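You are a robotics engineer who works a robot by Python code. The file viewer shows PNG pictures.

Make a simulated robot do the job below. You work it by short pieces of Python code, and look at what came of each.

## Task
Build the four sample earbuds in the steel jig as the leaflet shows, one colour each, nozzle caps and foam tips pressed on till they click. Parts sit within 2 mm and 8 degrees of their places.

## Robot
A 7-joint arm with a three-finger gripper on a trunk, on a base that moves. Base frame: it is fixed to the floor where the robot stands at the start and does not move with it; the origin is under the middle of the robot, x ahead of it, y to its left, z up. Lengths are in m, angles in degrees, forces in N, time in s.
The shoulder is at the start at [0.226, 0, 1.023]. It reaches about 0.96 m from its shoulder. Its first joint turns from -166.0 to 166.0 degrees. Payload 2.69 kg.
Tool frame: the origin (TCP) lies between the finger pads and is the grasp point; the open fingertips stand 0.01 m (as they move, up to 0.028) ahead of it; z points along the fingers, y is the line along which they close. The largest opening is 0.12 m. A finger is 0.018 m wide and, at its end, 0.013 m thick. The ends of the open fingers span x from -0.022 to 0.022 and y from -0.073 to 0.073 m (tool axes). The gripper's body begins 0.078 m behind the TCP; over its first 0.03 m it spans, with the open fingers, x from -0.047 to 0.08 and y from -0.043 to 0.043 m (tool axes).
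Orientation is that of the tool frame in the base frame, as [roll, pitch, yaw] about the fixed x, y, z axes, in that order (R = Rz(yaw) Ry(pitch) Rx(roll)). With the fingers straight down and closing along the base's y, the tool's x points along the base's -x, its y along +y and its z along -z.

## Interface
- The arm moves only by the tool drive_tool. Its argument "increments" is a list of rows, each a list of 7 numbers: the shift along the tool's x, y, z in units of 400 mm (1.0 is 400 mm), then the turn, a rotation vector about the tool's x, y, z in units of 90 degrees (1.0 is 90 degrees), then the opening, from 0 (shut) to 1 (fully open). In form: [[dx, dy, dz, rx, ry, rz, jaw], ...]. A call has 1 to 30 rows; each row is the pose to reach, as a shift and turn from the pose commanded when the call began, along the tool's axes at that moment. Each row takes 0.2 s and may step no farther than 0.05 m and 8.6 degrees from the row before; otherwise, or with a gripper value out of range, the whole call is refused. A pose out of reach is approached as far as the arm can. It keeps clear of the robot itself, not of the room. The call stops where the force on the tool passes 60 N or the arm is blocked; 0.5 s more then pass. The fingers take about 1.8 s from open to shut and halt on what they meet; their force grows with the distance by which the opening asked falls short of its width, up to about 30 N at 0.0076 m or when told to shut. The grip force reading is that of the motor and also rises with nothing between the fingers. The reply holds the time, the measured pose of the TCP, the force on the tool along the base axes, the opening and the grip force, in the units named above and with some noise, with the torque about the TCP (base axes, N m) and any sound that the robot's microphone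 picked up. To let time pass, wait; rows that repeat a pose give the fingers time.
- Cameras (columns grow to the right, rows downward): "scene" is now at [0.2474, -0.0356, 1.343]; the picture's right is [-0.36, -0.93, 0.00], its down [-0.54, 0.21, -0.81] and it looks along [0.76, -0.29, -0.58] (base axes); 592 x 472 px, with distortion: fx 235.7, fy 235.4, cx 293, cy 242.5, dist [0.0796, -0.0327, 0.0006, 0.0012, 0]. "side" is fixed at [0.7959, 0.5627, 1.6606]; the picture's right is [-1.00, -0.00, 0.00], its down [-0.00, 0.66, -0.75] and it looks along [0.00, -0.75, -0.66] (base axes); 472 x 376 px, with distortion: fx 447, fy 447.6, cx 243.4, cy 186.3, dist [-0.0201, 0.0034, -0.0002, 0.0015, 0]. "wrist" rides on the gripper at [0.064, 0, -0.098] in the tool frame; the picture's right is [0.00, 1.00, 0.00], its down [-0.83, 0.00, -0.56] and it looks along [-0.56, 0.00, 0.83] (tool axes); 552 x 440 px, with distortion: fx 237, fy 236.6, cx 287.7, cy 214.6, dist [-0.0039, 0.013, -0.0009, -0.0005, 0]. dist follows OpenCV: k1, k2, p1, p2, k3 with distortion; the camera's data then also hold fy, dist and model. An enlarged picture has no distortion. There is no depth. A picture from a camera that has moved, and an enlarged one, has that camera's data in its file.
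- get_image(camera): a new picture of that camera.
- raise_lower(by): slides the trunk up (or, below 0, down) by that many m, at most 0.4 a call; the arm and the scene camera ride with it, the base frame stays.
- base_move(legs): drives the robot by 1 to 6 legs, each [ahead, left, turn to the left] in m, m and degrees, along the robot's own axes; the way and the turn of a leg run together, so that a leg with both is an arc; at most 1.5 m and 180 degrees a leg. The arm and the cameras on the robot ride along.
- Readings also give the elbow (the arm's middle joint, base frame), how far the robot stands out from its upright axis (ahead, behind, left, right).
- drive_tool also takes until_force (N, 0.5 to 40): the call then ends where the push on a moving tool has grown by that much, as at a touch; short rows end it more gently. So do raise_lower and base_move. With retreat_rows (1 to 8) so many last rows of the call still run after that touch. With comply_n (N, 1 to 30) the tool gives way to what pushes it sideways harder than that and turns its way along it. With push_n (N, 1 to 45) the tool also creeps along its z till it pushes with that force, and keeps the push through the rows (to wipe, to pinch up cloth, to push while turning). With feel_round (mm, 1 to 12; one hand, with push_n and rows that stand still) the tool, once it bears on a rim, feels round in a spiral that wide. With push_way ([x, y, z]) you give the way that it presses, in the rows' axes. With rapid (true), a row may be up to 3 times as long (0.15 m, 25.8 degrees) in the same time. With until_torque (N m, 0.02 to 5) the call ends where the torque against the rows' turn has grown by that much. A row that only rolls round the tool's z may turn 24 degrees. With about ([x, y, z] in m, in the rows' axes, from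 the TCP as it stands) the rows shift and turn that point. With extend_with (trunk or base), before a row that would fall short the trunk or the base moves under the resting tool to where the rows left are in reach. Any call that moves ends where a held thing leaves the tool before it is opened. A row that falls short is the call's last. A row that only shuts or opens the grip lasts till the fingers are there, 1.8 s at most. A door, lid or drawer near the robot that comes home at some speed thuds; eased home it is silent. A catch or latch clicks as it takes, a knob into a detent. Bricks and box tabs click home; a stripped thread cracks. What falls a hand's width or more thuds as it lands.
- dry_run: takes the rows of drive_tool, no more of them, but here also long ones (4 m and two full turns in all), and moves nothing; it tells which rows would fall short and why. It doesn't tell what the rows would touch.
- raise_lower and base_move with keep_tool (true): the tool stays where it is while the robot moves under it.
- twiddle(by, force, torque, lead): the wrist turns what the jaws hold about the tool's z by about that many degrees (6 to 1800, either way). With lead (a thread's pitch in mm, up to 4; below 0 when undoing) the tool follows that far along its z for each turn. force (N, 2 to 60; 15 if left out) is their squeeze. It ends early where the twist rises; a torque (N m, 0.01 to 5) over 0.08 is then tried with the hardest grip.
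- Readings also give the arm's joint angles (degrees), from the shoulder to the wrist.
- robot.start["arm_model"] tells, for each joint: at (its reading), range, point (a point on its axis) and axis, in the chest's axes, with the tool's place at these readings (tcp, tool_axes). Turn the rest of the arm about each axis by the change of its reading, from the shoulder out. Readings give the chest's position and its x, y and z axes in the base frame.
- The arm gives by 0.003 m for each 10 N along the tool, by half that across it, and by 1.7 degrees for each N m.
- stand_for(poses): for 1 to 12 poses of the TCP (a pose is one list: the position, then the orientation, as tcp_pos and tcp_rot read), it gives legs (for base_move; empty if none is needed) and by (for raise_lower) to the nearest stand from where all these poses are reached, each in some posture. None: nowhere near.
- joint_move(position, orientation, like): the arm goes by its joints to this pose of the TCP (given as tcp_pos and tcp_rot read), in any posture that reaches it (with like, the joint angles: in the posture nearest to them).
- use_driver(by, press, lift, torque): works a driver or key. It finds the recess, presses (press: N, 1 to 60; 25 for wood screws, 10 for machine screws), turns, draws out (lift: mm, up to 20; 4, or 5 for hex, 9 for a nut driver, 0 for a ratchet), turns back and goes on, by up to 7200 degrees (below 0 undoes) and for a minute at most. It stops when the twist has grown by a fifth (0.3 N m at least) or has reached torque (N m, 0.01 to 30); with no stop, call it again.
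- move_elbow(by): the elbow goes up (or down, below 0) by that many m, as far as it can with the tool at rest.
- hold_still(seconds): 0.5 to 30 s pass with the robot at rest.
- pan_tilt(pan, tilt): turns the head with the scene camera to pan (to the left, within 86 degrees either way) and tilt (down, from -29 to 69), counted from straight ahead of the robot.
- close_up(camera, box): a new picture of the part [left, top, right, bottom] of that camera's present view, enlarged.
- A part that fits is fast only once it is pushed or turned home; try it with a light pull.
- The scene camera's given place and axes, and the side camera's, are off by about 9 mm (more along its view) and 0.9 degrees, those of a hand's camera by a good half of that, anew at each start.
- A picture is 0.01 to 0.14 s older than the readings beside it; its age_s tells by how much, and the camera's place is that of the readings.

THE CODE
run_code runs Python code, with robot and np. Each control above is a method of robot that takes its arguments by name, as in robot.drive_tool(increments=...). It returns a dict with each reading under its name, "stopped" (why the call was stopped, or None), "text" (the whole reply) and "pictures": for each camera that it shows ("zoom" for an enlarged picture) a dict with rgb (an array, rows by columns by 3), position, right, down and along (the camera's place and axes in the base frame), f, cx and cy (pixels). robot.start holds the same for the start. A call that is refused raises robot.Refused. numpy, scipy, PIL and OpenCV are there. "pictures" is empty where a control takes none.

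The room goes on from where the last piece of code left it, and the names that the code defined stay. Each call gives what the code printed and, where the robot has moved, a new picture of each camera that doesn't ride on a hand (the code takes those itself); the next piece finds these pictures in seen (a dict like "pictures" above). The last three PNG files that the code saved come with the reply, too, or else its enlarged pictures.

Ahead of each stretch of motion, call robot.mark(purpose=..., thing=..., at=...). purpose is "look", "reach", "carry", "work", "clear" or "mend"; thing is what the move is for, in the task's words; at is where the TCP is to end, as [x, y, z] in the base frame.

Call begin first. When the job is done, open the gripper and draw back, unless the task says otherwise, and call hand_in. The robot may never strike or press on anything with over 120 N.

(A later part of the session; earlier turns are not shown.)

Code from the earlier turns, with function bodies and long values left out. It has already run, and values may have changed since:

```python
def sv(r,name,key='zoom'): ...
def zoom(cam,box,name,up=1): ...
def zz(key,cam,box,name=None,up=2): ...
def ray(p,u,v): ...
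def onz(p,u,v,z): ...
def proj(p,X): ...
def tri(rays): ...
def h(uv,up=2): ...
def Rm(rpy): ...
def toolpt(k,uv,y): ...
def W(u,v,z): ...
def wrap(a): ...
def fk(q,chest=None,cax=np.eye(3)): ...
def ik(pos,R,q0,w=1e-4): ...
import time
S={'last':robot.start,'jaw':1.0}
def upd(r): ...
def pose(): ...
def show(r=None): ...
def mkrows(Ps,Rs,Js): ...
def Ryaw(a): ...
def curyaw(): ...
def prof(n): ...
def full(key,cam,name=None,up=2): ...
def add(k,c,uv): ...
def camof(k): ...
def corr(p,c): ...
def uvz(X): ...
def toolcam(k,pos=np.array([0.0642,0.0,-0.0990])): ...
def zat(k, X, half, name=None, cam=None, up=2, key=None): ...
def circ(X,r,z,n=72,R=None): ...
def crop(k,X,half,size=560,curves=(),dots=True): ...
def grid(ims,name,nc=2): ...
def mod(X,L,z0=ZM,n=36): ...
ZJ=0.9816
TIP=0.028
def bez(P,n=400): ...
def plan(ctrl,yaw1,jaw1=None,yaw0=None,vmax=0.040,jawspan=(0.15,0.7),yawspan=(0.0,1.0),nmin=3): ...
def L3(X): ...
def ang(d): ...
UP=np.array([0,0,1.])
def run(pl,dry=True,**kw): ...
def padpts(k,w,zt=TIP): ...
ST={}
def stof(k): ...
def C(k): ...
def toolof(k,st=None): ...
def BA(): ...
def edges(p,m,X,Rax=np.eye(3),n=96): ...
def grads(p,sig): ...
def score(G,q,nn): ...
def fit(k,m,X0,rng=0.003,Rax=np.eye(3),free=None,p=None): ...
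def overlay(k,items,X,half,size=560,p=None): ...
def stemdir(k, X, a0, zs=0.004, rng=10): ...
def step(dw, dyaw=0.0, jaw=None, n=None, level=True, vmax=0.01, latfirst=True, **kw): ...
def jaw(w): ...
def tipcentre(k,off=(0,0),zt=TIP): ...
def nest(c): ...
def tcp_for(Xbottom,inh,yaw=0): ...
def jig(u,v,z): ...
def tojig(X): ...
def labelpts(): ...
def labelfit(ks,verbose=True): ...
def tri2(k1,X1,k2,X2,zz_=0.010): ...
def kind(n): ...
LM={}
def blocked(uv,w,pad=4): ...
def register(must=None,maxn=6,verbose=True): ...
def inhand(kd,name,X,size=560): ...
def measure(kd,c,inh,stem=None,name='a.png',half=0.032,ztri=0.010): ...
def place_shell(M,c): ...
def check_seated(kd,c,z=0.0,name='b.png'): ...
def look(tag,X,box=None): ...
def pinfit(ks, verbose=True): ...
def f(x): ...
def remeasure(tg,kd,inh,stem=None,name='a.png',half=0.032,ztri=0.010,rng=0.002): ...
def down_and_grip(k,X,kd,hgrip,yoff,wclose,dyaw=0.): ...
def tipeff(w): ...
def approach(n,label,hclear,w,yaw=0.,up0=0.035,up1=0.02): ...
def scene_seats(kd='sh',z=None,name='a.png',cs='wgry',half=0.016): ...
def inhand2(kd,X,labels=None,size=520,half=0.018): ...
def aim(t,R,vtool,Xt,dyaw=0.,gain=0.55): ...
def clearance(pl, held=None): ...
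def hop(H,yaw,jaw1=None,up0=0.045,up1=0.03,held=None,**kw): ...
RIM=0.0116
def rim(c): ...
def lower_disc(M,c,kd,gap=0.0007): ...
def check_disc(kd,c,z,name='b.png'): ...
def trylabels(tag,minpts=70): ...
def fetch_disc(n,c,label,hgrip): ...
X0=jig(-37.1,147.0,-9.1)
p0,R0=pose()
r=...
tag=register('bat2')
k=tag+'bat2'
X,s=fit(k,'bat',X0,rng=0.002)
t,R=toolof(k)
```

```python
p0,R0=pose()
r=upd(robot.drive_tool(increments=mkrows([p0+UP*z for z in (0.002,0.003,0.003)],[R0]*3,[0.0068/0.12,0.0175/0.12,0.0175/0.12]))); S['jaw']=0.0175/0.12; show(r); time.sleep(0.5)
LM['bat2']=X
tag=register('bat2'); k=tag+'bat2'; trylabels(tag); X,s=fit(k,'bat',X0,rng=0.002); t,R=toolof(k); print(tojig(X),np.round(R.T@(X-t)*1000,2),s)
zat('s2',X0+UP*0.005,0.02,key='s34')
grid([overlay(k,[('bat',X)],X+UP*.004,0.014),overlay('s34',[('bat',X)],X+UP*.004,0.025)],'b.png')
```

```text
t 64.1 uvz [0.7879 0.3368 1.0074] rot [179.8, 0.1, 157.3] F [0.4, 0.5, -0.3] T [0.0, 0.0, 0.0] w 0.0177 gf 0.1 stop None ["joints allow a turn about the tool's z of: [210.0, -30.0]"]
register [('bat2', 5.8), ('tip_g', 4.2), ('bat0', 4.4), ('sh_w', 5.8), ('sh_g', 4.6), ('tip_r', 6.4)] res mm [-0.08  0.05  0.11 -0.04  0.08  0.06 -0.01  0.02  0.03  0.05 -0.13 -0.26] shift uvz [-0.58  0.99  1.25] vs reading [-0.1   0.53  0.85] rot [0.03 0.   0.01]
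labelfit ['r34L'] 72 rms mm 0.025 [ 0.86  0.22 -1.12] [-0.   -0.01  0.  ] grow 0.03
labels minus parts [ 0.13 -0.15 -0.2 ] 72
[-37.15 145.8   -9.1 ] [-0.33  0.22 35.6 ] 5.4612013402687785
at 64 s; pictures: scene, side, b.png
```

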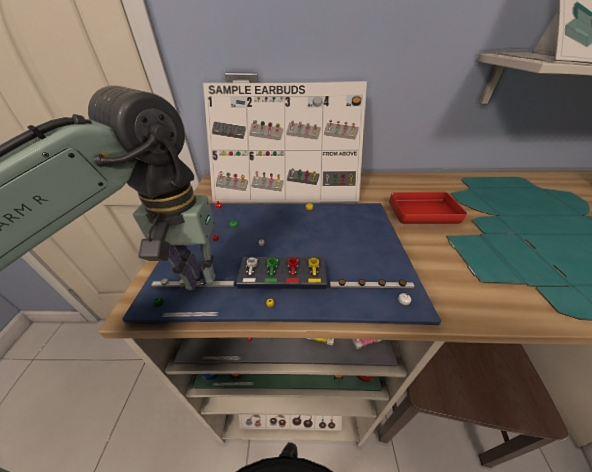

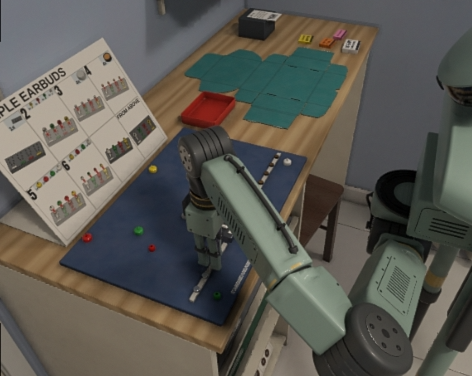

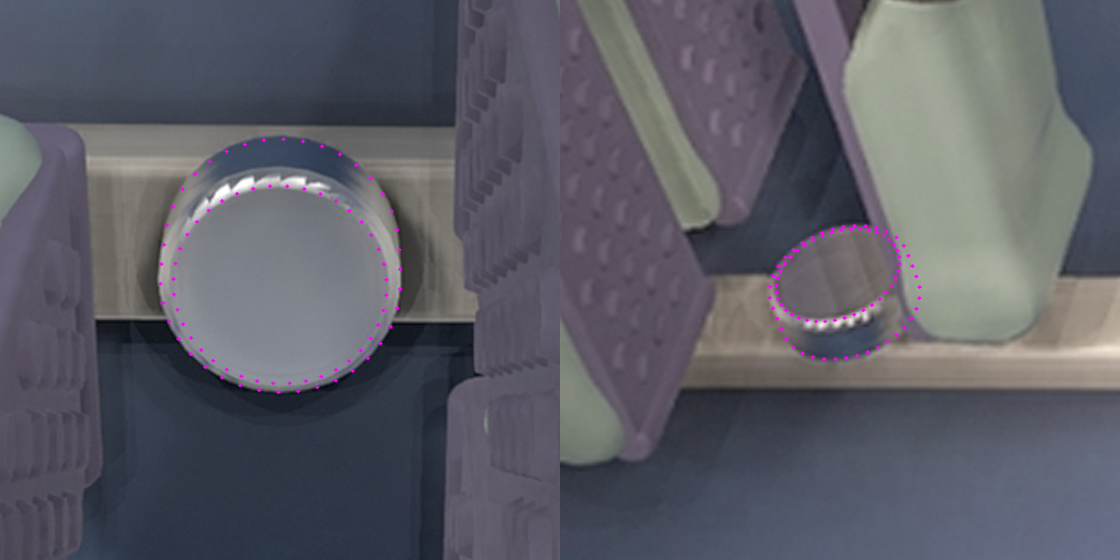

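```python
def down_and_grip(k,X,kd,hgrip,yoff,wclose,dyaw=0.,xoff=-0.0002,uf=None):
    t,R=toolof(k); dw=aim(t,R,[xoff,yoff,TIP],X+UP*hgrip,dyaw); print('descend',np.round(uvz(dw)*1000,2),'tilt',np.round(np.degrees(S['tiltfix']),2))
    step(dw,dyaw=dyaw,vmax=0.009 if uf is None else 0.005,**({} if uf is None else dict(until_force=uf))); time.sleep(0.2)
    r=jaw(wclose); time.sleep(0.3); return r
def grip_disc(n,k,X,hgrip):
    kd=kind(n); r=down_and_grip(k,X,kd,hgrip,0.0005,0.0080,uf=3)
    LM.pop(n); tag=register(None,verbose=False); trylabels(tag)
    zz(tag+'c','wrist',[232,130,324,220]); t,R=toolof(tag+'c')
    X,s=fit(tag+'c',kd,X,rng=0.0012); inh=R.T@(X-t); print('in hand',np.round(inh*1000,2),round(s,1))
    grid([overlay(tag+'c',[(kd,X)],X+UP*0.003,0.018,size=400)],'b.png',1)
    assert 0.009<r['grip_width']<0.0118 and abs(inh[2]-0.028-hgrip)<0.0013
    return inh
def carry_disc(kd,c,label,inh):
    H=tcp_for(rim(c)+UP*0.007,inh,0)
    robot.mark(purpose='carry',thing=label,at=L3(H-UP*0.0075))
    hop(H,0.0,up0=0.05,up1=0.02,held=(0.006,inh[2]))
    return measure(kd,c,inh,half=0.024,ztri=0.004)
INH=grip_disc('bat2',k,X,0.0012)
M=carry_disc('bat','g','silver cell',INH)
```

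```text
descend [ 0.28 -0.2  -6.39] tilt [-0.03  0.22  0.  ]
t 65.0 uvz [0.7869 0.3366 1.0012] rot [179.8, 0.1, 157.3] F [-0.3, 0.2, 0.8] T [0.01, 0.01, -0.02] w 0.0177 gf 0.1 stop None ["joints allow a turn about the tool's z of: [210.0, -30.0]"]
t 65.7 uvz [0.7869 0.3366 1.0013] rot [179.8, 0.1, 157.3] F [-0.4, -1.2, 0.5] T [-0.01, 0.0, 0.03] w 0.0104 gf 9.8 stop None ['mean force: [0.16, 0.23, 0.04]', "joints allow a turn about the tool's z of: [210.0, -30.0]"]
labelfit ['r35L'] 64 rms mm 0.022 [-0.77  1.33 -0.28] [-0.   -0.01  0.01] grow 0.03
labels minus parts [ 0.35 -0.44 -0.62] 63
in hand [-0.22  0.54 29.23] 4.8
rows 7 clear 9.0 ('g', 6) extra 0
t 67.6 uvz [0.8265 0.2111 1.0286] rot [-179.9, 0.2, 157.4] F [0.1, 0.3, 0.3] T [-0.02, -0.02, 0.02] w 0.0104 gf 14.8 stop None ["joints allow a turn about the tool's z of: [230.0, -10.0]"]
labelfit ['wl36', 'w36'] 252 rms mm 0.026 [ 0.73 -0.43 -0.05] [0.   0.   0.02] grow 0.01
labelfit ['s36'] 139 rms mm 0.052 [-0.12  0.28  0.69] [-0.01 -0.    0.  ] grow 0.07
guess [ 1.76 20.74 19.05] wrist [ 1.65 20.8  19.05] 4.7 scene [ 1.56 20.44 19.05] 4.5 tri [ 1.9  20.64 18.64] in hand [-0.11  0.61 29.23] tip [ 1.54 20.19 20.28] axis [ 0.16 -0.1 ]
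at 68 s; pictures: scene, side, b.png, a.png
```

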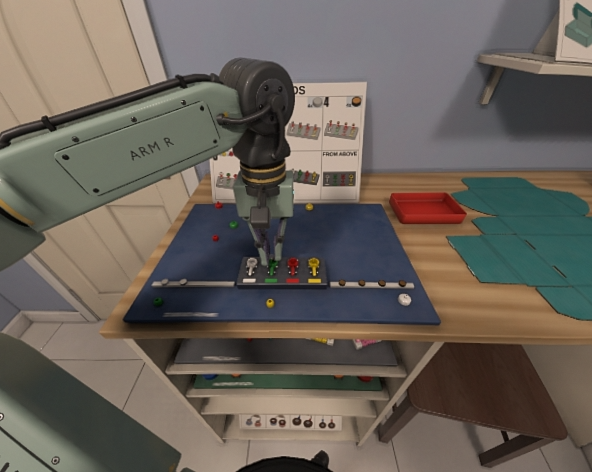

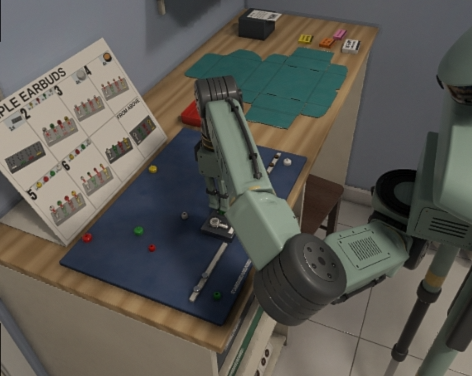

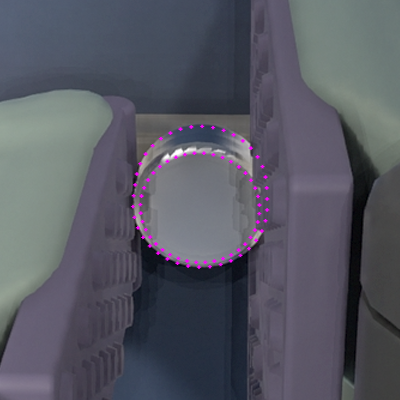

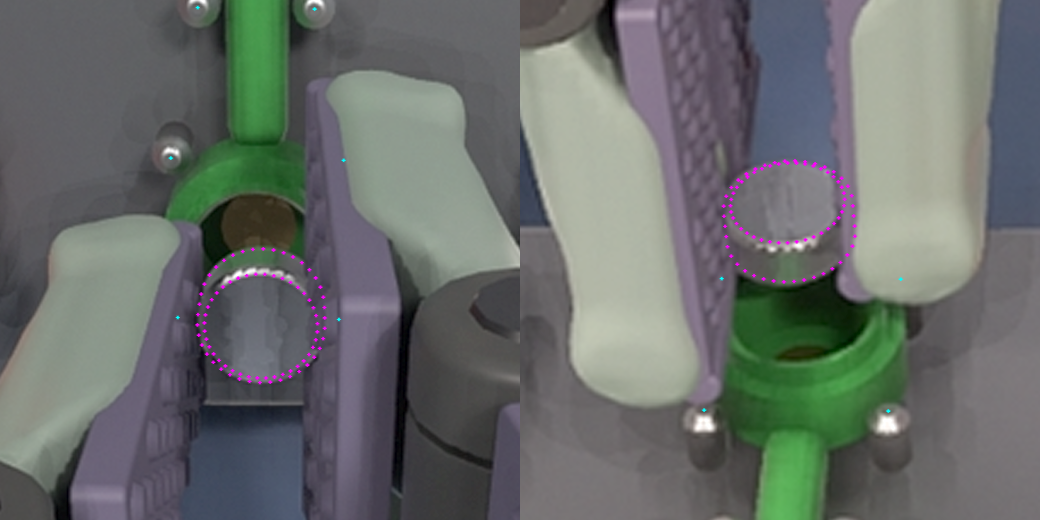

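```python
def put_disc(M,c,kd,label,inh,zseat):
    r=lower_disc(M,c,kd,gap=0.0004)
    M2=measure(kd,c,inh,half=0.02,ztri=0.004)
    e=(M2['Xa']-rim(c)); print('off',np.round(uvz(e)*1000,2))
    if np.linalg.norm(e[:2])>0.00065 or e[2]>0.0007: print('NOT RELEASED'); return M2
    robot.mark(purpose='clear',thing=label,at=L3(pose()[0]+UP*0.02))
    jaw(0.0175); time.sleep(0.5); check_disc(kd,c,zseat); return None
M2=put_disc(M,'g','bat','silver cell',INH,0.0015)
```

```text
lower [-1.68 -0.75 -8.  ]
t 68.5 uvz [0.824  0.2105 1.0218] rot [-179.9, 0.2, 157.3] F [-0.5, 0.2, -0.5] T [0.0, 0.0, 0.0] w 0.0104 gf 14.9 stop None ["joints allow a turn about the tool's z of: [230.0, -10.0]"]
labelfit ['wl37', 'w37'] 251 rms mm 0.028 [ 0.33  0.34 -0.22] [-0.    0.02  0.01] grow 0.01
labelfit ['s37'] 140 rms mm 0.051 [-0.08  0.3   0.64] [-0.01  0.    0.01] grow 0.07
guess [-0.65 19.26 11.31] wrist [-0.51 19.34 11.31] 5.0 scene [-0.92 19.6  11.31] 4.5 tri [-0.37 19.5  10.84] in hand [-0.36  0.62 29.23] tip [-0.87 18.72 12.54] axis [ 0.14 -0.2 ]
off [-0.61 -0.63 -0.29]
NOT RELEASED
at 69 s; pictures: scene, side, a.png
```

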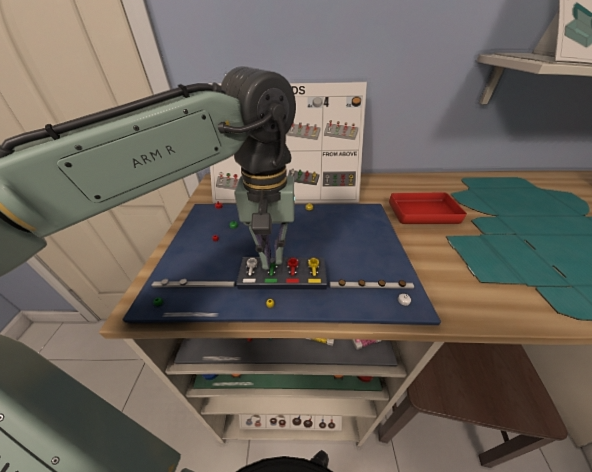

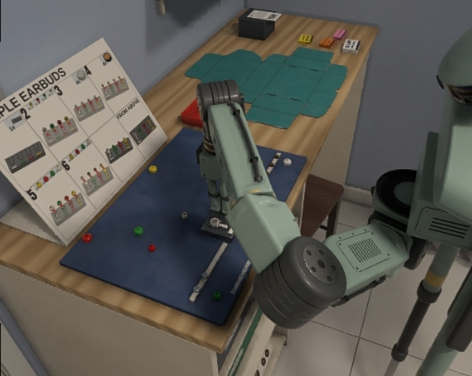

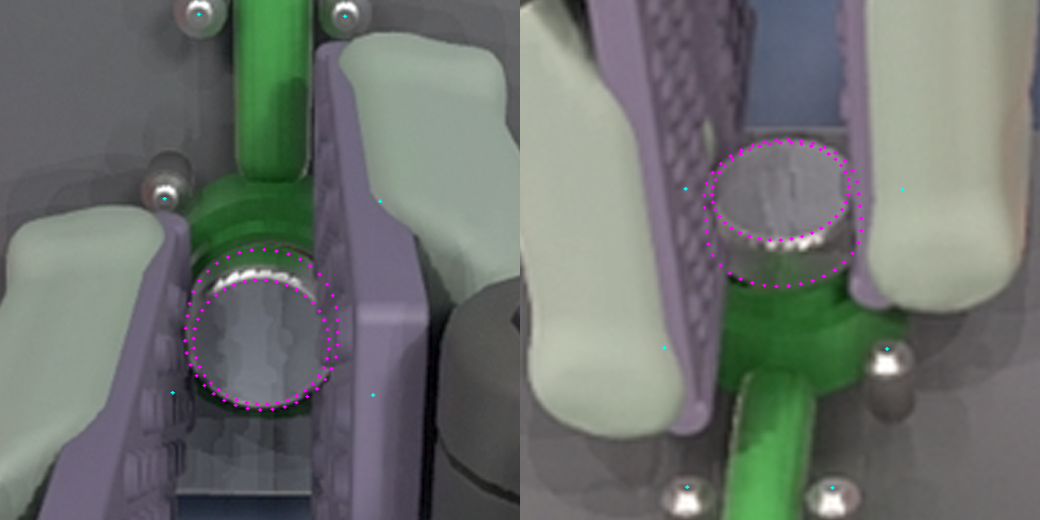

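```python
def nudge_release(M2,c,kd,label,inh,zseat):
    e=(M2['Xa']+M2['Xt'])/2-rim(c); tipz=(M2['t']+M2['R']@[0,0,tipeff(0.0104)])[2]
    step(np.r_[-0.85*e[:2],min(0,ZJ+RIM+0.0004-tipz)],n=1,until_force=2.5); time.sleep(0.3)
    M3=measure(kd,c,inh,half=0.02,ztri=0.004); e=(M3['Xa']-rim(c)); print('off',np.round(uvz(e)*1000,2))
    assert np.linalg.norm(e[:2])<0.0007
    robot.mark(purpose='clear',thing=label,at=L3(pose()[0]+UP*0.02))
    jaw(0.0175); time.sleep(0.5); check_disc(kd,c,zseat)
nudge_release(M2,'g','bat','silver cell',INH,0.0015)
```

```text
t 68.9 uvz [0.8252 0.2107 1.0214] rot [-179.9, 0.2, 157.3] F [-1.2, 0.0, 0.7] T [0.0, -0.05, -0.01] w 0.0104 gf 15.3 stop None ["joints allow a turn about the tool's z of: [230.0, -20.0]"]
labelfit ['wl38', 'w38'] 246 rms mm 0.026 [-0.13  0.44 -1.11] [-0.   -0.01  0.03] grow 0.01
labelfit ['s38'] 140 rms mm 0.051 [-0.11  0.28  0.67] [-0.01 -0.    0.  ] grow 0.07
guess [ 0.32 20.34 11.3 ] wrist [ 0.27 20.4  11.3 ] 5.0 scene [ 0.33 20.03 11.3 ] 4.2 tri [ 0.44 20.23 11.1 ] in hand [-0.17  0.61 29.23] tip [ 0.1  19.79 12.53] axis [ 0.05 -0.15]
off [ 0.17  0.43 -0.3 ]
t 69.6 uvz [0.8252 0.2108 1.0214] rot [-179.9, 0.2, 157.3] F [-0.8, 0.2, 0.5] T [0.03, -0.05, 0.0] w 0.0178 gf 0.0 stop None ['mean force: [-0.23, 0.3, 0.0]', "joints allow a turn about the tool's z of: [230.0, -20.0]"]
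labelfit ['wl39', 'w39'] 246 rms mm 0.025 [-0.18  0.39 -1.13] [-0.   -0.01  0.03] grow 0.01
labelfit ['s39'] 144 rms mm 0.051 [-0.04  0.14  0.08] [-0.01  0.    0.01] grow 0.08
disc: wrist [ 0.74 19.78  1.5 ] 4.1 scene [ 1.83 19.76  1.5 ] 6.1 tri [ 0.05 19.67  3.25]
at 70 s; pictures: scene, side, a.png, b.png
```

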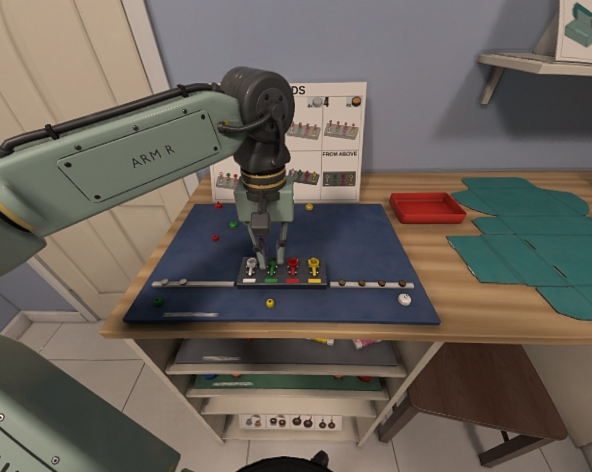

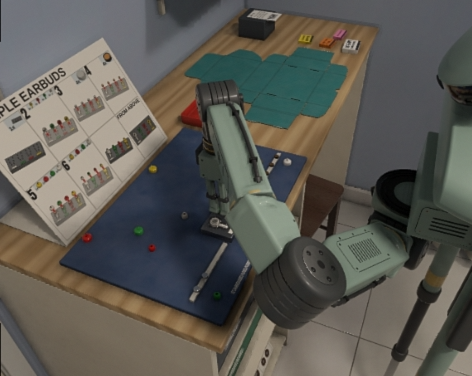

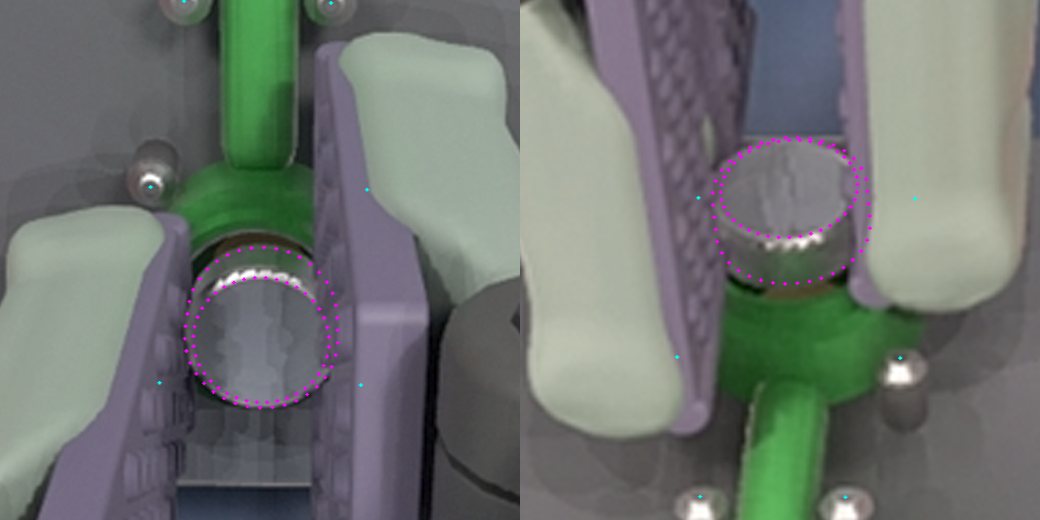

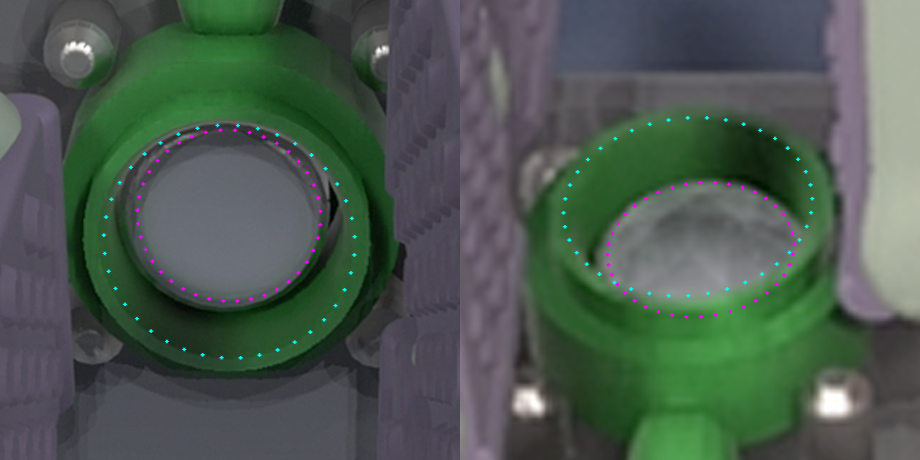

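```python
def get_disc(n,label,hgrip):
    kd=kind(n); tag,k,X=approach(n,label,0.011,0.0175)
    trylabels(tag); X,s=fit(k,kd,LM[n],rng=0.001); t,R=toolof(k); v=R.T@(X-t); print('in tool',np.round(v*1000,2),round(s,1))
    assert np.abs(v[:2]).max()<0.005 and s>3.5
    return grip_disc(n,k,X,hgrip)
INH=get_disc('bat1','silver cell',0.0012)
M=carry_disc('bat','r','silver cell',INH)
M2=put_disc(M,'r','bat','silver cell',INH,0.0024)
```

```text
rows 8 clear 12.5 ('g', 1) extra 0
t 71.6 uvz [0.7897 0.3747 1.0156] rot [-179.6, -0.3, 156.7] F [-0.1, 0.0, -0.4] T [0.0, 0.02, -0.02] w 0.0178 gf 0.0 stop None ["joints allow a turn about the tool's z of: [200.0, -30.0]"]
register [('bat1', 5.3), ('tip_g', 5.0), ('sh_w', 5.8), ('tip_r', 6.4), ('cap_g', 4.8)] res mm [-0.11  0.05  0.02 -0.21  0.07  0.09 -0.17 -0.05  0.25  0.07] shift uvz [0.29 0.47 1.75] vs reading [0.32 0.99 0.58] rot [-0.    0.02 -0.05]
in tool [ 1.33 -0.51 43.7 ] [-92.4, 106.1, 63.6, 114.6, -117.0, -105.9, -28.4]
in tool [ 1.33 -0.51 43.7 ] 5.0
descend [ -1.72  -1.19 -14.48] tilt [ 0.11 -0.24  0.  ]
t 72.8 uvz [0.7875 0.3736 1.0019] rot [179.8, -0.5, 156.9] F [-0.1, 1.1, 0.2] T [0.0, -0.01, 0.01] w 0.0178 gf 0.1 stop None ["joints allow a turn about the tool's z of: [200.0, -40.0]"]
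t 73.4 uvz [0.7875 0.3737 1.0019] rot [179.8, -0.5, 156.9] F [0.0, 0.0, -0.2] T [0.04, 0.0, 0.03] w 0.0103 gf 8.7 stop None ['mean force: [-0.12, -0.07, 0.05]', "joints allow a turn about the tool's z of: [200.0, -40.0]"]
in hand [-0.54  0.54 29.8 ] 4.8
rows 9 clear 8.7 ('r', 8) extra 0
t 75.7 uvz [0.8262 0.1709 1.0313] rot [179.9, 0.1, 156.9] F [-0.4, 0.0, 0.2] T [0.01, -0.01, -0.02] w 0.0103 gf 8.7 stop None ["joints allow a turn about the tool's z of: [240.0, -30.0]"]
labelfit ['wl42', 'w42'] 252 rms mm 0.02 [0.35 1.19 0.12] [-0.    0.02 -0.05] grow 0.01
labelfit ['s42'] 137 rms mm 0.062 [-0.08  0.17  0.29] [-0.01 -0.   -0.02] grow 0.07
guess [  0.88 -19.69  19.74] wrist [  0.8  -19.61  19.74] 4.9 scene [  0.79 -19.95  19.74] 4.5 tri [  0.88 -19.78  19.62] in hand [-0.46  0.62 29.8 ] tip [  0.33 -20.23  21.55] axis [0.16 0.03]
lower [-0.29 -0.15 -9.27]
t 77.1 uvz [0.8254 0.1701 1.0214] rot [180.0, 0.1, 156.9] F [0.8, 0.2, 0.0] T [0.0, 0.0, 0.02] w 0.0103 gf 7.8 stop stopped in row 3: the force on the tool changed by as much as was asked; the commanded pose now lies on the row's line, as far along as the tool got ["joints allow a turn about the tool's z of: [240.0, -30.0]", "stopped in row 3: the force on the tool changed by as much as was asked; the commanded pose now lies on the row's line, as far along as the tool got"]
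labelfit ['wl43', 'w43'] 246 rms mm 0.023 [-0.06  0.49 -0.85] [-0.   -0.02  0.01] grow 0.01
labelfit ['s43'] 137 rms mm 0.062 [-0.01  0.1   0.28] [-0.01 -0.   -0.02] grow 0.07
guess [  0.65 -19.81  10.72] wrist [  0.56 -19.72  10.72] 5.3 scene [  0.83 -20.04  10.72] 4.9 tri [  0.41 -19.88  11.12] in hand [-0.46  0.62 29.8 ] tip [  0.1  -20.34  12.53] axis [0.13 0.03]
off [ 0.01  0.13 -0.88]
t 77.8 uvz [0.8254 0.1701 1.0214] rot [-179.9, 0.2, 157.3] F [-0.2, 0.2, -0.2] T [-0.03, -0.01, 0.0] w 0.0182 gf 0.1 stop None ['mean force: [-0.21, 0.02, -0.02]', "joints allow a turn about the tool's z of: [240.0, -30.0]"]
labelfit ['wl44', 'w44'] 246 rms mm 0.022 [ 1.4   0.06 -1.62] [ 0.    0.02 -0.04] grow 0.01
labelfit ['s44'] 137 rms mm 0.05 [0.01 0.16 0.26] [-0.01 -0.   -0.01] grow 0.07
disc: wrist [  0.48 -19.49   2.4 ] 4.3 scene [  1.18 -19.16   2.4 ] 6.3 tri [ -0.14 -19.33   3.79]
at 78 s; pictures: scene, side, a.png, b.png
```

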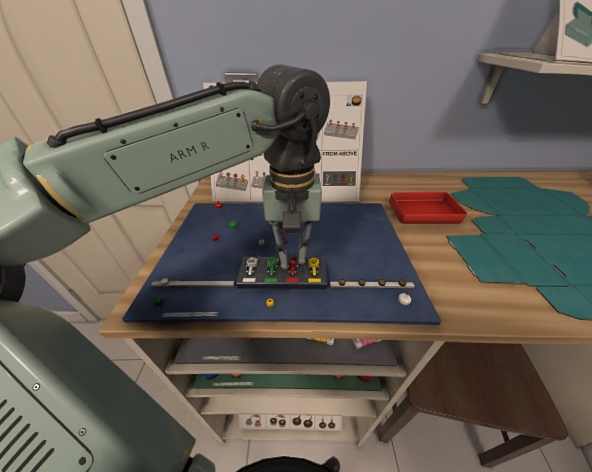

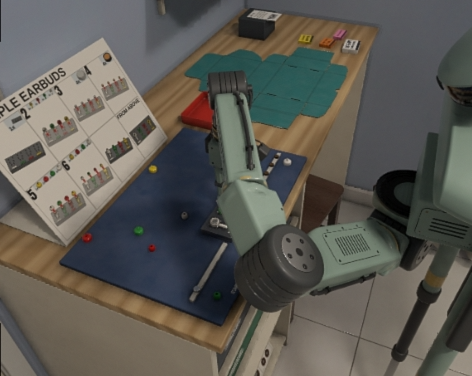

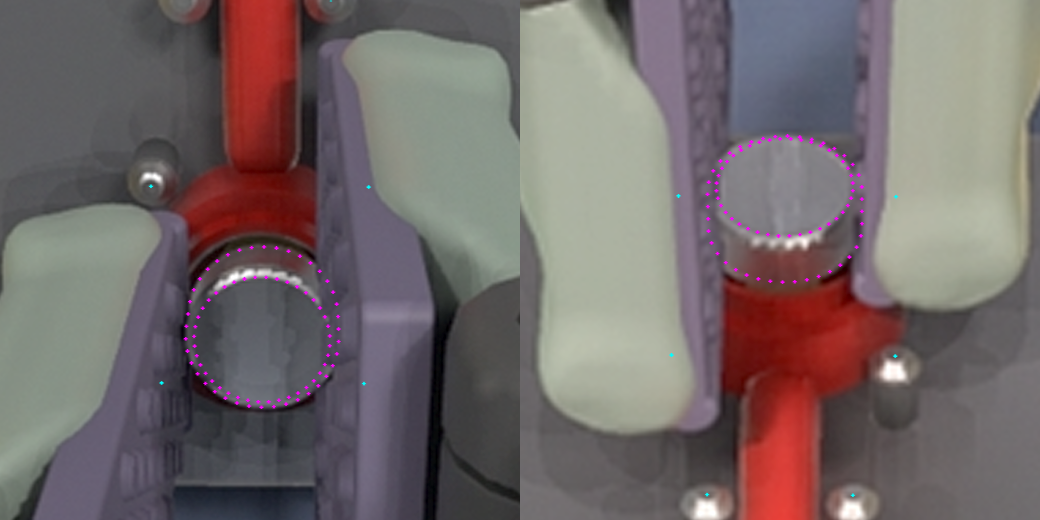

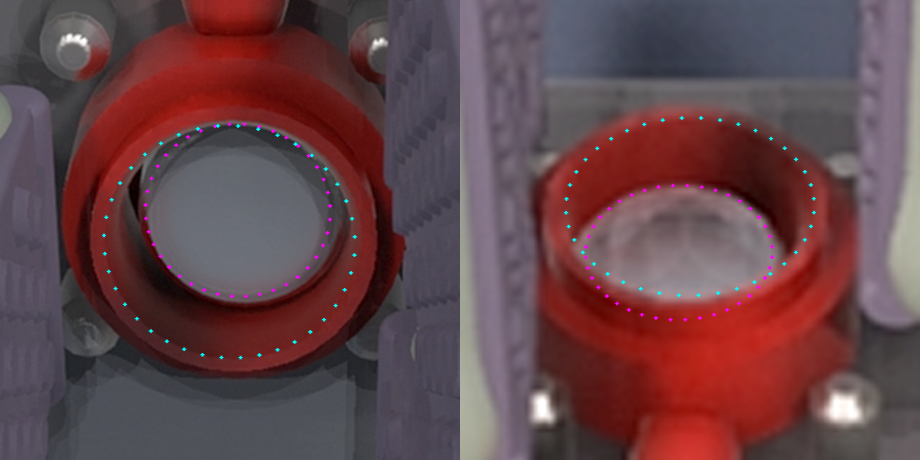

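```python
def tipeff(w): return 0.0298-(0.0163-w/2)**2/0.124
def lower_disc(M,c,kd,gap=0.0003):
    cur=(M['Xa']+M['Xt'])/2; dw=rim(c)-cur; tipz=(M['t']+M['R']@[0,0,tipeff(0.0103)])[2]; dw[2]=ZJ+RIM+0.00025-tipz; print('lower',np.round(uvz(dw)*1000,2))
    r=step(dw,vmax=0.004,until_force=2.5); time.sleep(0.3); return r
INH=get_disc('bat0','silver cell',0.0012)
M=carry_disc('bat','y','silver cell',INH)
M2=put_disc(M,'y','bat','silver cell',INH,0.0024)
```

```text
rows 11 clear 9.4 ('r', 1) extra 0
t 80.4 uvz [0.79   0.4114 1.0155] rot [180.0, 0.1, 156.8] F [-0.1, 0.1, -0.3] T [0.02, -0.01, 0.0] w 0.0182 gf 0.0 stop None ["joints allow a turn about the tool's z of: [190.0, -20.0]"]
register [('bat0', 5.1), ('tip_g', 4.7), ('tip_r', 6.7), ('tip_w', 6.8)] res mm [-0.05  0.05  0.04 -0.14 -0.08 -0.08  0.09  0.21] shift uvz [-0.54  0.14  0.62] vs reading [-0.67 -0.46  0.86] rot [ 0.    0.   -0.02]
in tool [ 0.86 -2.57 43.86] [-95.9, 108.1, 66.3, 111.7, -116.1, -103.9, -21.5]
in tool [ 0.86 -2.57 43.86] 4.9
descend [ -1.06  -3.   -14.66] tilt [-0.05  0.04  0.  ]
t 81.6 uvz [0.7898 0.4073 1.0015] rot [179.9, 0.1, 156.8] F [0.1, -0.7, -0.3] T [0.01, -0.05, -0.02] w 0.0182 gf 0.1 stop None ["joints allow a turn about the tool's z of: [200.0, -30.0]"]
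t 82.2 uvz [0.7899 0.4072 1.0015] rot [179.9, 0.1, 156.8] F [-1.1, -0.4, 0.4] T [0.03, -0.01, -0.01] w 0.0104 gf 7.0 stop None ['mean force: [0.4, 0.01, -0.19]', "joints allow a turn about the tool's z of: [200.0, -30.0]"]
in hand [-0.54  0.6  29.46] 4.7
rows 12 clear 8.3 ('y', 11) extra 0
t 85.1 uvz [0.825  0.1319 1.031 ] rot [180.0, 0.0, 157.4] F [-0.3, -0.7, -0.2] T [0.02, 0.01, -0.01] w 0.0104 gf 6.4 stop None ["joints allow a turn about the tool's z of: [240.0, -110.0]"]
labelfit ['wl47', 'w47'] 216 rms mm 0.022 [ 1.03  0.79 -0.86] [-0.   -0.    0.01] grow 0.01
labelfit ['s47'] 102 rms mm 0.063 [-0.01  0.15  0.2 ] [-0.01 -0.   -0.02] grow 0.07
guess [  0.59 -59.98  20.56] wrist [  0.75 -60.06  20.56] 4.8 scene [  0.99 -60.12  20.56] 5.1 tri [  0.54 -60.06  21.  ] in hand [-0.7   0.53 29.46] tip [  0.06 -60.59  22.02] axis [ 0.06 -0.11]
lower [-0.2  -0.28 -9.37]
t 86.5 uvz [0.8245 0.1297 1.0213] rot [180.0, 0.1, 157.4] F [-0.2, 0.0, 0.1] T [-0.02, 0.02, 0.02] w 0.0104 gf 5.9 stop stopped in row 3: the force on the tool changed by as much as was asked; the commanded pose now lies on the row's line, as far along as the tool got ["joints allow a turn about the tool's z of: [240.0, -110.0]", "stopped in row 3: the force on the tool changed by as much as was asked; the commanded pose now lies on the row's line, as far along as the tool got"]
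labelfit ['wl48', 'w48'] 208 rms mm 0.019 [ 0.8   0.19 -1.38] [-0.   -0.01  0.06] grow 0.01
labelfit ['s48'] 102 rms mm 0.062 [-0.07  0.13  0.14] [-0.01 -0.   -0.03] grow 0.07
guess [  0.41 -60.32  11.19] wrist [  0.55 -60.37  11.19] 5.2 scene [  0.87 -60.84  11.19] 5.3 tri [  0.19 -60.56  11.9 ] in hand [-0.68  0.56 29.46] tip [ -0.13 -60.93  12.65] axis [ 0.09 -0.15]
off [ 0.1  -0.03 -0.41]
t 87.2 uvz [0.8246 0.1298 1.0213] rot [180.0, 0.1, 157.4] F [0.1, -0.4, 0.0] T [-0.03, 0.01, 0.02] w 0.0168 gf 0.0 stop None ['mean force: [0.15, -0.14, 0.41]', "joints allow a turn about the tool's z of: [240.0, -110.0]"]
labelfit ['wl49', 'w49'] 208 rms mm 0.019 [ 0.78  0.13 -1.32] [ 0.   -0.01  0.07] grow 0.01
labelfit ['s49'] 102 rms mm 0.057 [-0.09  0.33  0.4 ] [-0.01 -0.   -0.01] grow 0.06
disc: wrist [  1.03 -59.77   2.4 ] 4.4 scene [  1.04 -60.02   2.4 ] 5.8 tri [  0.98 -59.89   2.48]
at 87 s; pictures: scene, side, a.png, b.png
```

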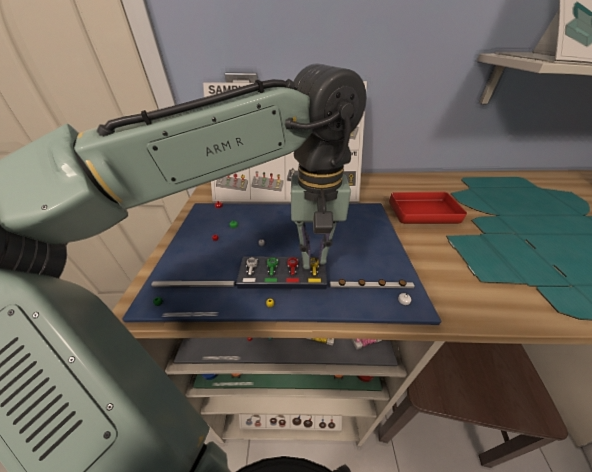

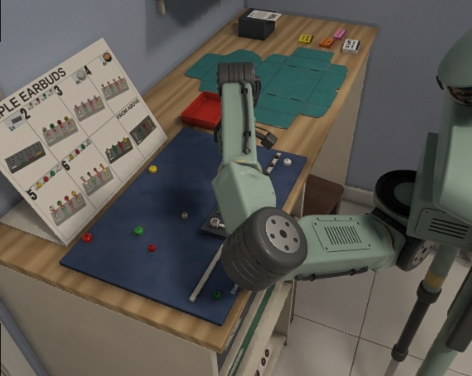

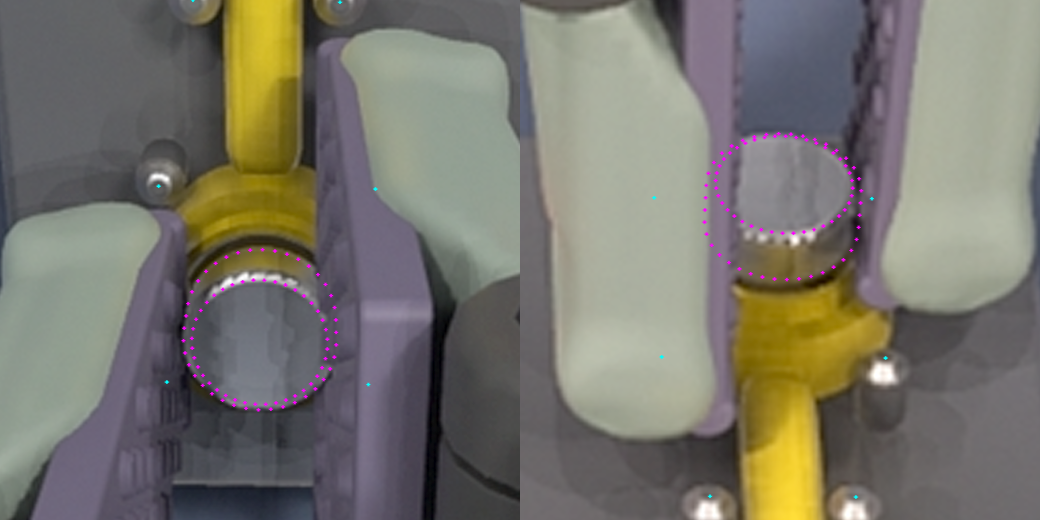

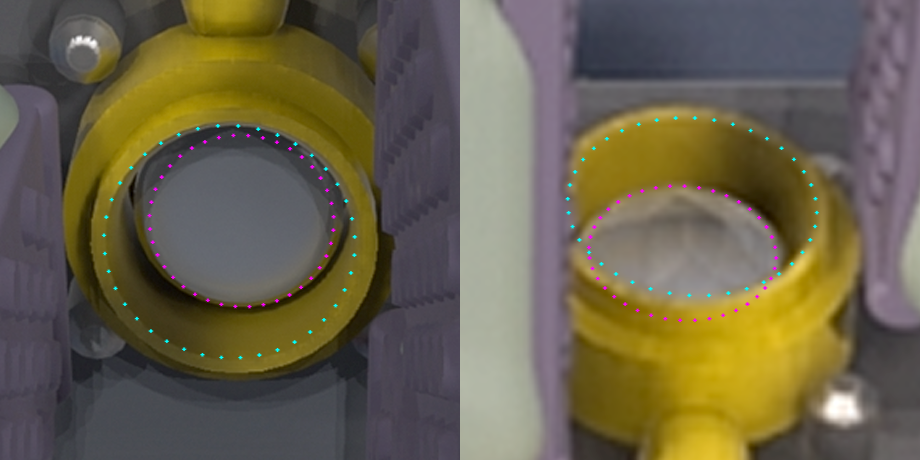

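```python
INH=get_disc('drv0','driver',0.0011)
M=carry_disc('drv','y','driver',INH)
M2=put_disc(M,'y','drv','driver',INH,0.0072)
```

```text
rows 7 clear 14.4 ('y', 1) extra 0
t 89.1 uvz [0.7889 0.0806 1.0159] rot [179.9, 0.1, 157.4] F [0.2, -0.2, 0.7] T [-0.03, 0.0, 0.01] w 0.0168 gf 0.0 stop None ["joints allow a turn about the tool's z of: [250.0, -100.0]"]
register [('drv0', 6.7), ('drv2', 6.8), ('cap_w', 4.3), ('sh_r', 4.7), ('drv3', 6.3), ('sh_g', 4.3)] res mm [ 0.25 -0.04  0.04 -0.08 -0.17  0.04 -0.24  0.12  0.06 -0.1   0.03  0.08] shift uvz [0.25 0.91 1.54] vs reading [-0.01  0.19  0.57] rot [ 0.   -0.01  0.08]
in tool [ 0.55 -0.41 44.07] [-53.9, 113.3, 62.3, 123.1, -124.7, -98.1, -76.6]
labelfit ['r50L'] 103 rms mm 0.106 [ 1.32  1.12 -0.66] [-0.    0.    0.02] grow 0.03
labels minus parts [ 0.31  0.42 -0.37] 108
in tool [ 0.66 -0.38 43.77] 6.0
descend [ -0.8   -0.88 -14.67] tilt [ 0.01  0.06 -0.  ]
t 90.2 uvz [0.7877 0.0794 1.003 ] rot [180.0, 0.1, 157.4] F [-0.1, -0.1, 0.2] T [0.01, -0.01, 0.04] w 0.0168 gf 0.0 stop None ["joints allow a turn about the tool's z of: [260.0, -100.0]"]
t 91.1 uvz [0.788  0.0807 1.0025] rot [-179.9, 0.1, 156.9] F [0.1, 0.9, 0.5] T [0.01, 0.02, -0.01] w 0.0105 gf 15.6 stop None ['mean force: [-0.02, 0.02, 0.07]', "joints allow a turn about the tool's z of: [260.0, -100.0]"]
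labelfit ['r51L'] 95 rms mm 0.064 [ 0.37  1.26 -0.73] [-0.    0.    0.01] grow 0.04
labels minus parts [ 0.06 -0.   -0.01] 95
in hand [-0.43  0.45 29.87] 5.4
rows 7 clear 11.0 ('y', 6) extra 0
t 93.0 uvz [0.8247 0.1296 1.0276] rot [-179.8, -0.4, 157.3] F [0.2, 0.1, 0.9] T [-0.03, 0.02, -0.01] w 0.0105 gf 15.5 stop None ["joints allow a turn about the tool's z of: [240.0, -110.0]"]
labelfit ['wl52', 'w52'] 216 rms mm 0.022 [ 1.67  0.78 -0.3 ] [-0.   -0.01  0.04] grow 0.01
labelfit ['s52'] 102 rms mm 0.065 [-0.02  0.1   0.21] [-0.01 -0.   -0.03] grow 0.07
guess [  0.42 -60.96  17.97] wrist [  0.51 -60.88  17.97] 6.3 scene [  0.65 -60.94  17.97] 6.7 tri [  0.39 -60.89  18.23] in hand [-0.53  0.52 29.87] tip [  0.   -61.4   19.84] axis [-0.39 -0.26]
lower [-0.    0.55 -7.2 ]
t 93.9 uvz [0.8245 0.131  1.0219] rot [-179.9, -0.4, 157.3] F [0.5, 0.2, -0.2] T [-0.02, -0.02, 0.0] w 0.0105 gf 15.5 stop None ["joints allow a turn about the tool's z of: [240.0, -110.0]"]
labelfit ['wl53', 'w53'] 208 rms mm 0.019 [-0.42 -0.48 -0.62] [ 0.   -0.02  0.05] grow 0.01
labelfit ['s53'] 102 rms mm 0.065 [-0.08  0.09  0.18] [-0.01 -0.01 -0.03] grow 0.07
guess [  0.43 -59.47  10.88] wrist [  0.51 -59.41  10.88] 6.1 scene [  0.7  -59.42  10.88] 7.0 tri [  0.34 -59.39  11.24] in hand [-0.51  0.51 29.87] tip [  0.01 -59.91  12.75] axis [-0.36 -0.19]
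off [ 0.06  0.93 -0.72]
NOT RELEASED
at 94 s; pictures: scene, side, b.png, a.png
```

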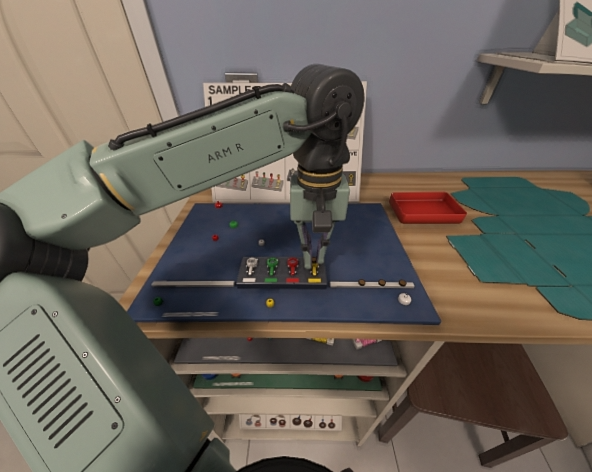

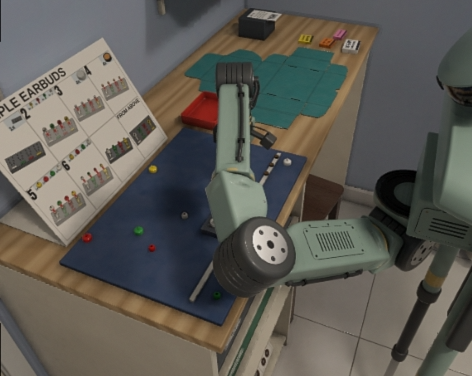

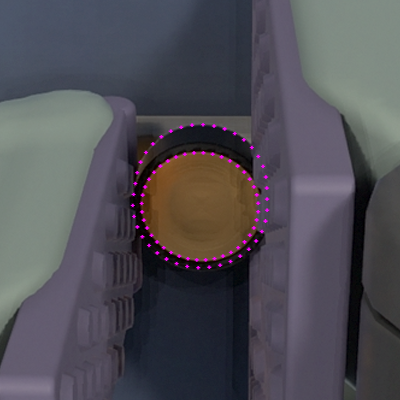

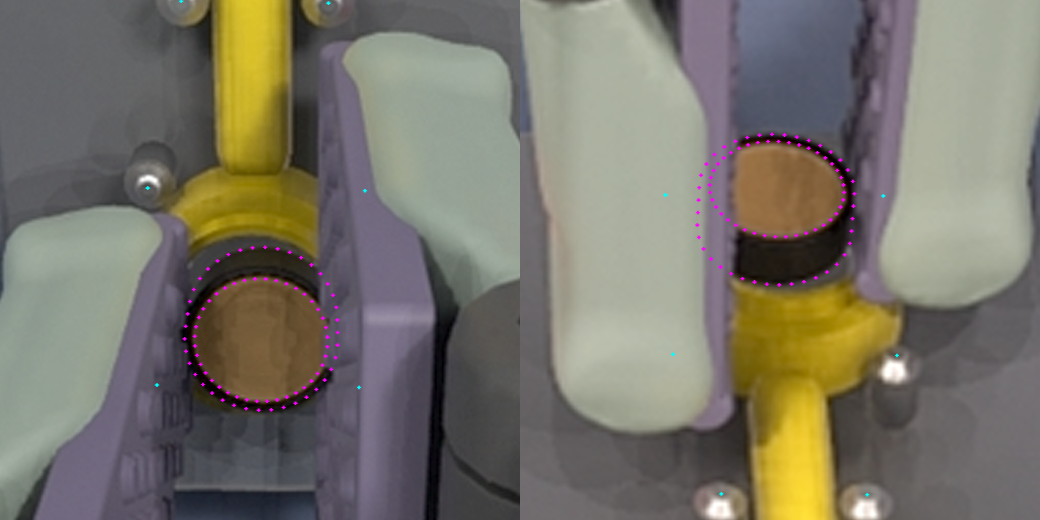

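```python
def nudge_release(M2,c,kd,label,inh,zseat):
    e=(M2['Xa']+M2['Xt'])/2-rim(c)
    step(np.r_[-0.7*e[:2],0],n=1,until_force=2.5); time.sleep(0.3)
    M3=measure(kd,c,inh,half=0.02,ztri=0.004); e=(M3['Xa']-rim(c)); print('off',np.round(uvz(e)*1000,2))
    assert np.linalg.norm(e[:2])<0.00075
    robot.mark(purpose='clear',thing=label,at=L3(pose()[0]+UP*0.02))
    jaw(0.0175); time.sleep(0.5); check_disc(kd,c,zseat)
nudge_release(M2,'y','drv','driver',INH,0.0072)
```

```text
t 94.4 uvz [0.8251 0.1298 1.0222] rot [-179.8, -0.4, 157.3] F [0.5, 0.3, 0.3] T [-0.02, 0.04, 0.0] w 0.0105 gf 14.7 stop None ["joints allow a turn about the tool's z of: [240.0, -110.0]"]
labelfit ['wl54', 'w54'] 208 rms mm 0.02 [-0.15  0.46 -1.51] [-0.   -0.01  0.04] grow 0.01
labelfit ['s54'] 102 rms mm 0.065 [-0.08  0.09  0.16] [-0.01 -0.01 -0.03] grow 0.07
guess [  0.43 -60.67  10.89] wrist [  0.51 -60.61  10.89] 6.1 scene [  0.72 -60.61  10.89] 6.9 tri [  0.35 -60.58  11.26] in hand [-0.52  0.51 29.87] tip [  0.01 -61.12  12.76] axis [-0.41 -0.23]
off [ 0.06 -0.27 -0.71]
t 95.1 uvz [0.8252 0.1297 1.022 ] rot [-179.8, -0.4, 157.3] F [0.2, 0.0, -0.3] T [-0.01, 0.02, -0.01] w 0.0167 gf 0.1 stop None ['mean force: [-0.01, -0.18, 0.12]', "joints allow a turn about the tool's z of: [240.0, -110.0]"]
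labelfit ['wl55', 'w55'] 207 rms mm 0.02 [-0.14  0.45 -1.64] [-0.   -0.01  0.04] grow 0.01
labelfit ['s55'] 102 rms mm 0.066 [-0.    0.29  0.45] [-0.01 -0.   -0.03] grow 0.07
disc: wrist [  0.77 -60.25   7.2 ] 4.0 scene [  0.62 -60.52   7.2 ] 7.8 tri [  0.84 -60.39   6.99]
at 95 s; pictures: scene, side, a.png, b.png
```

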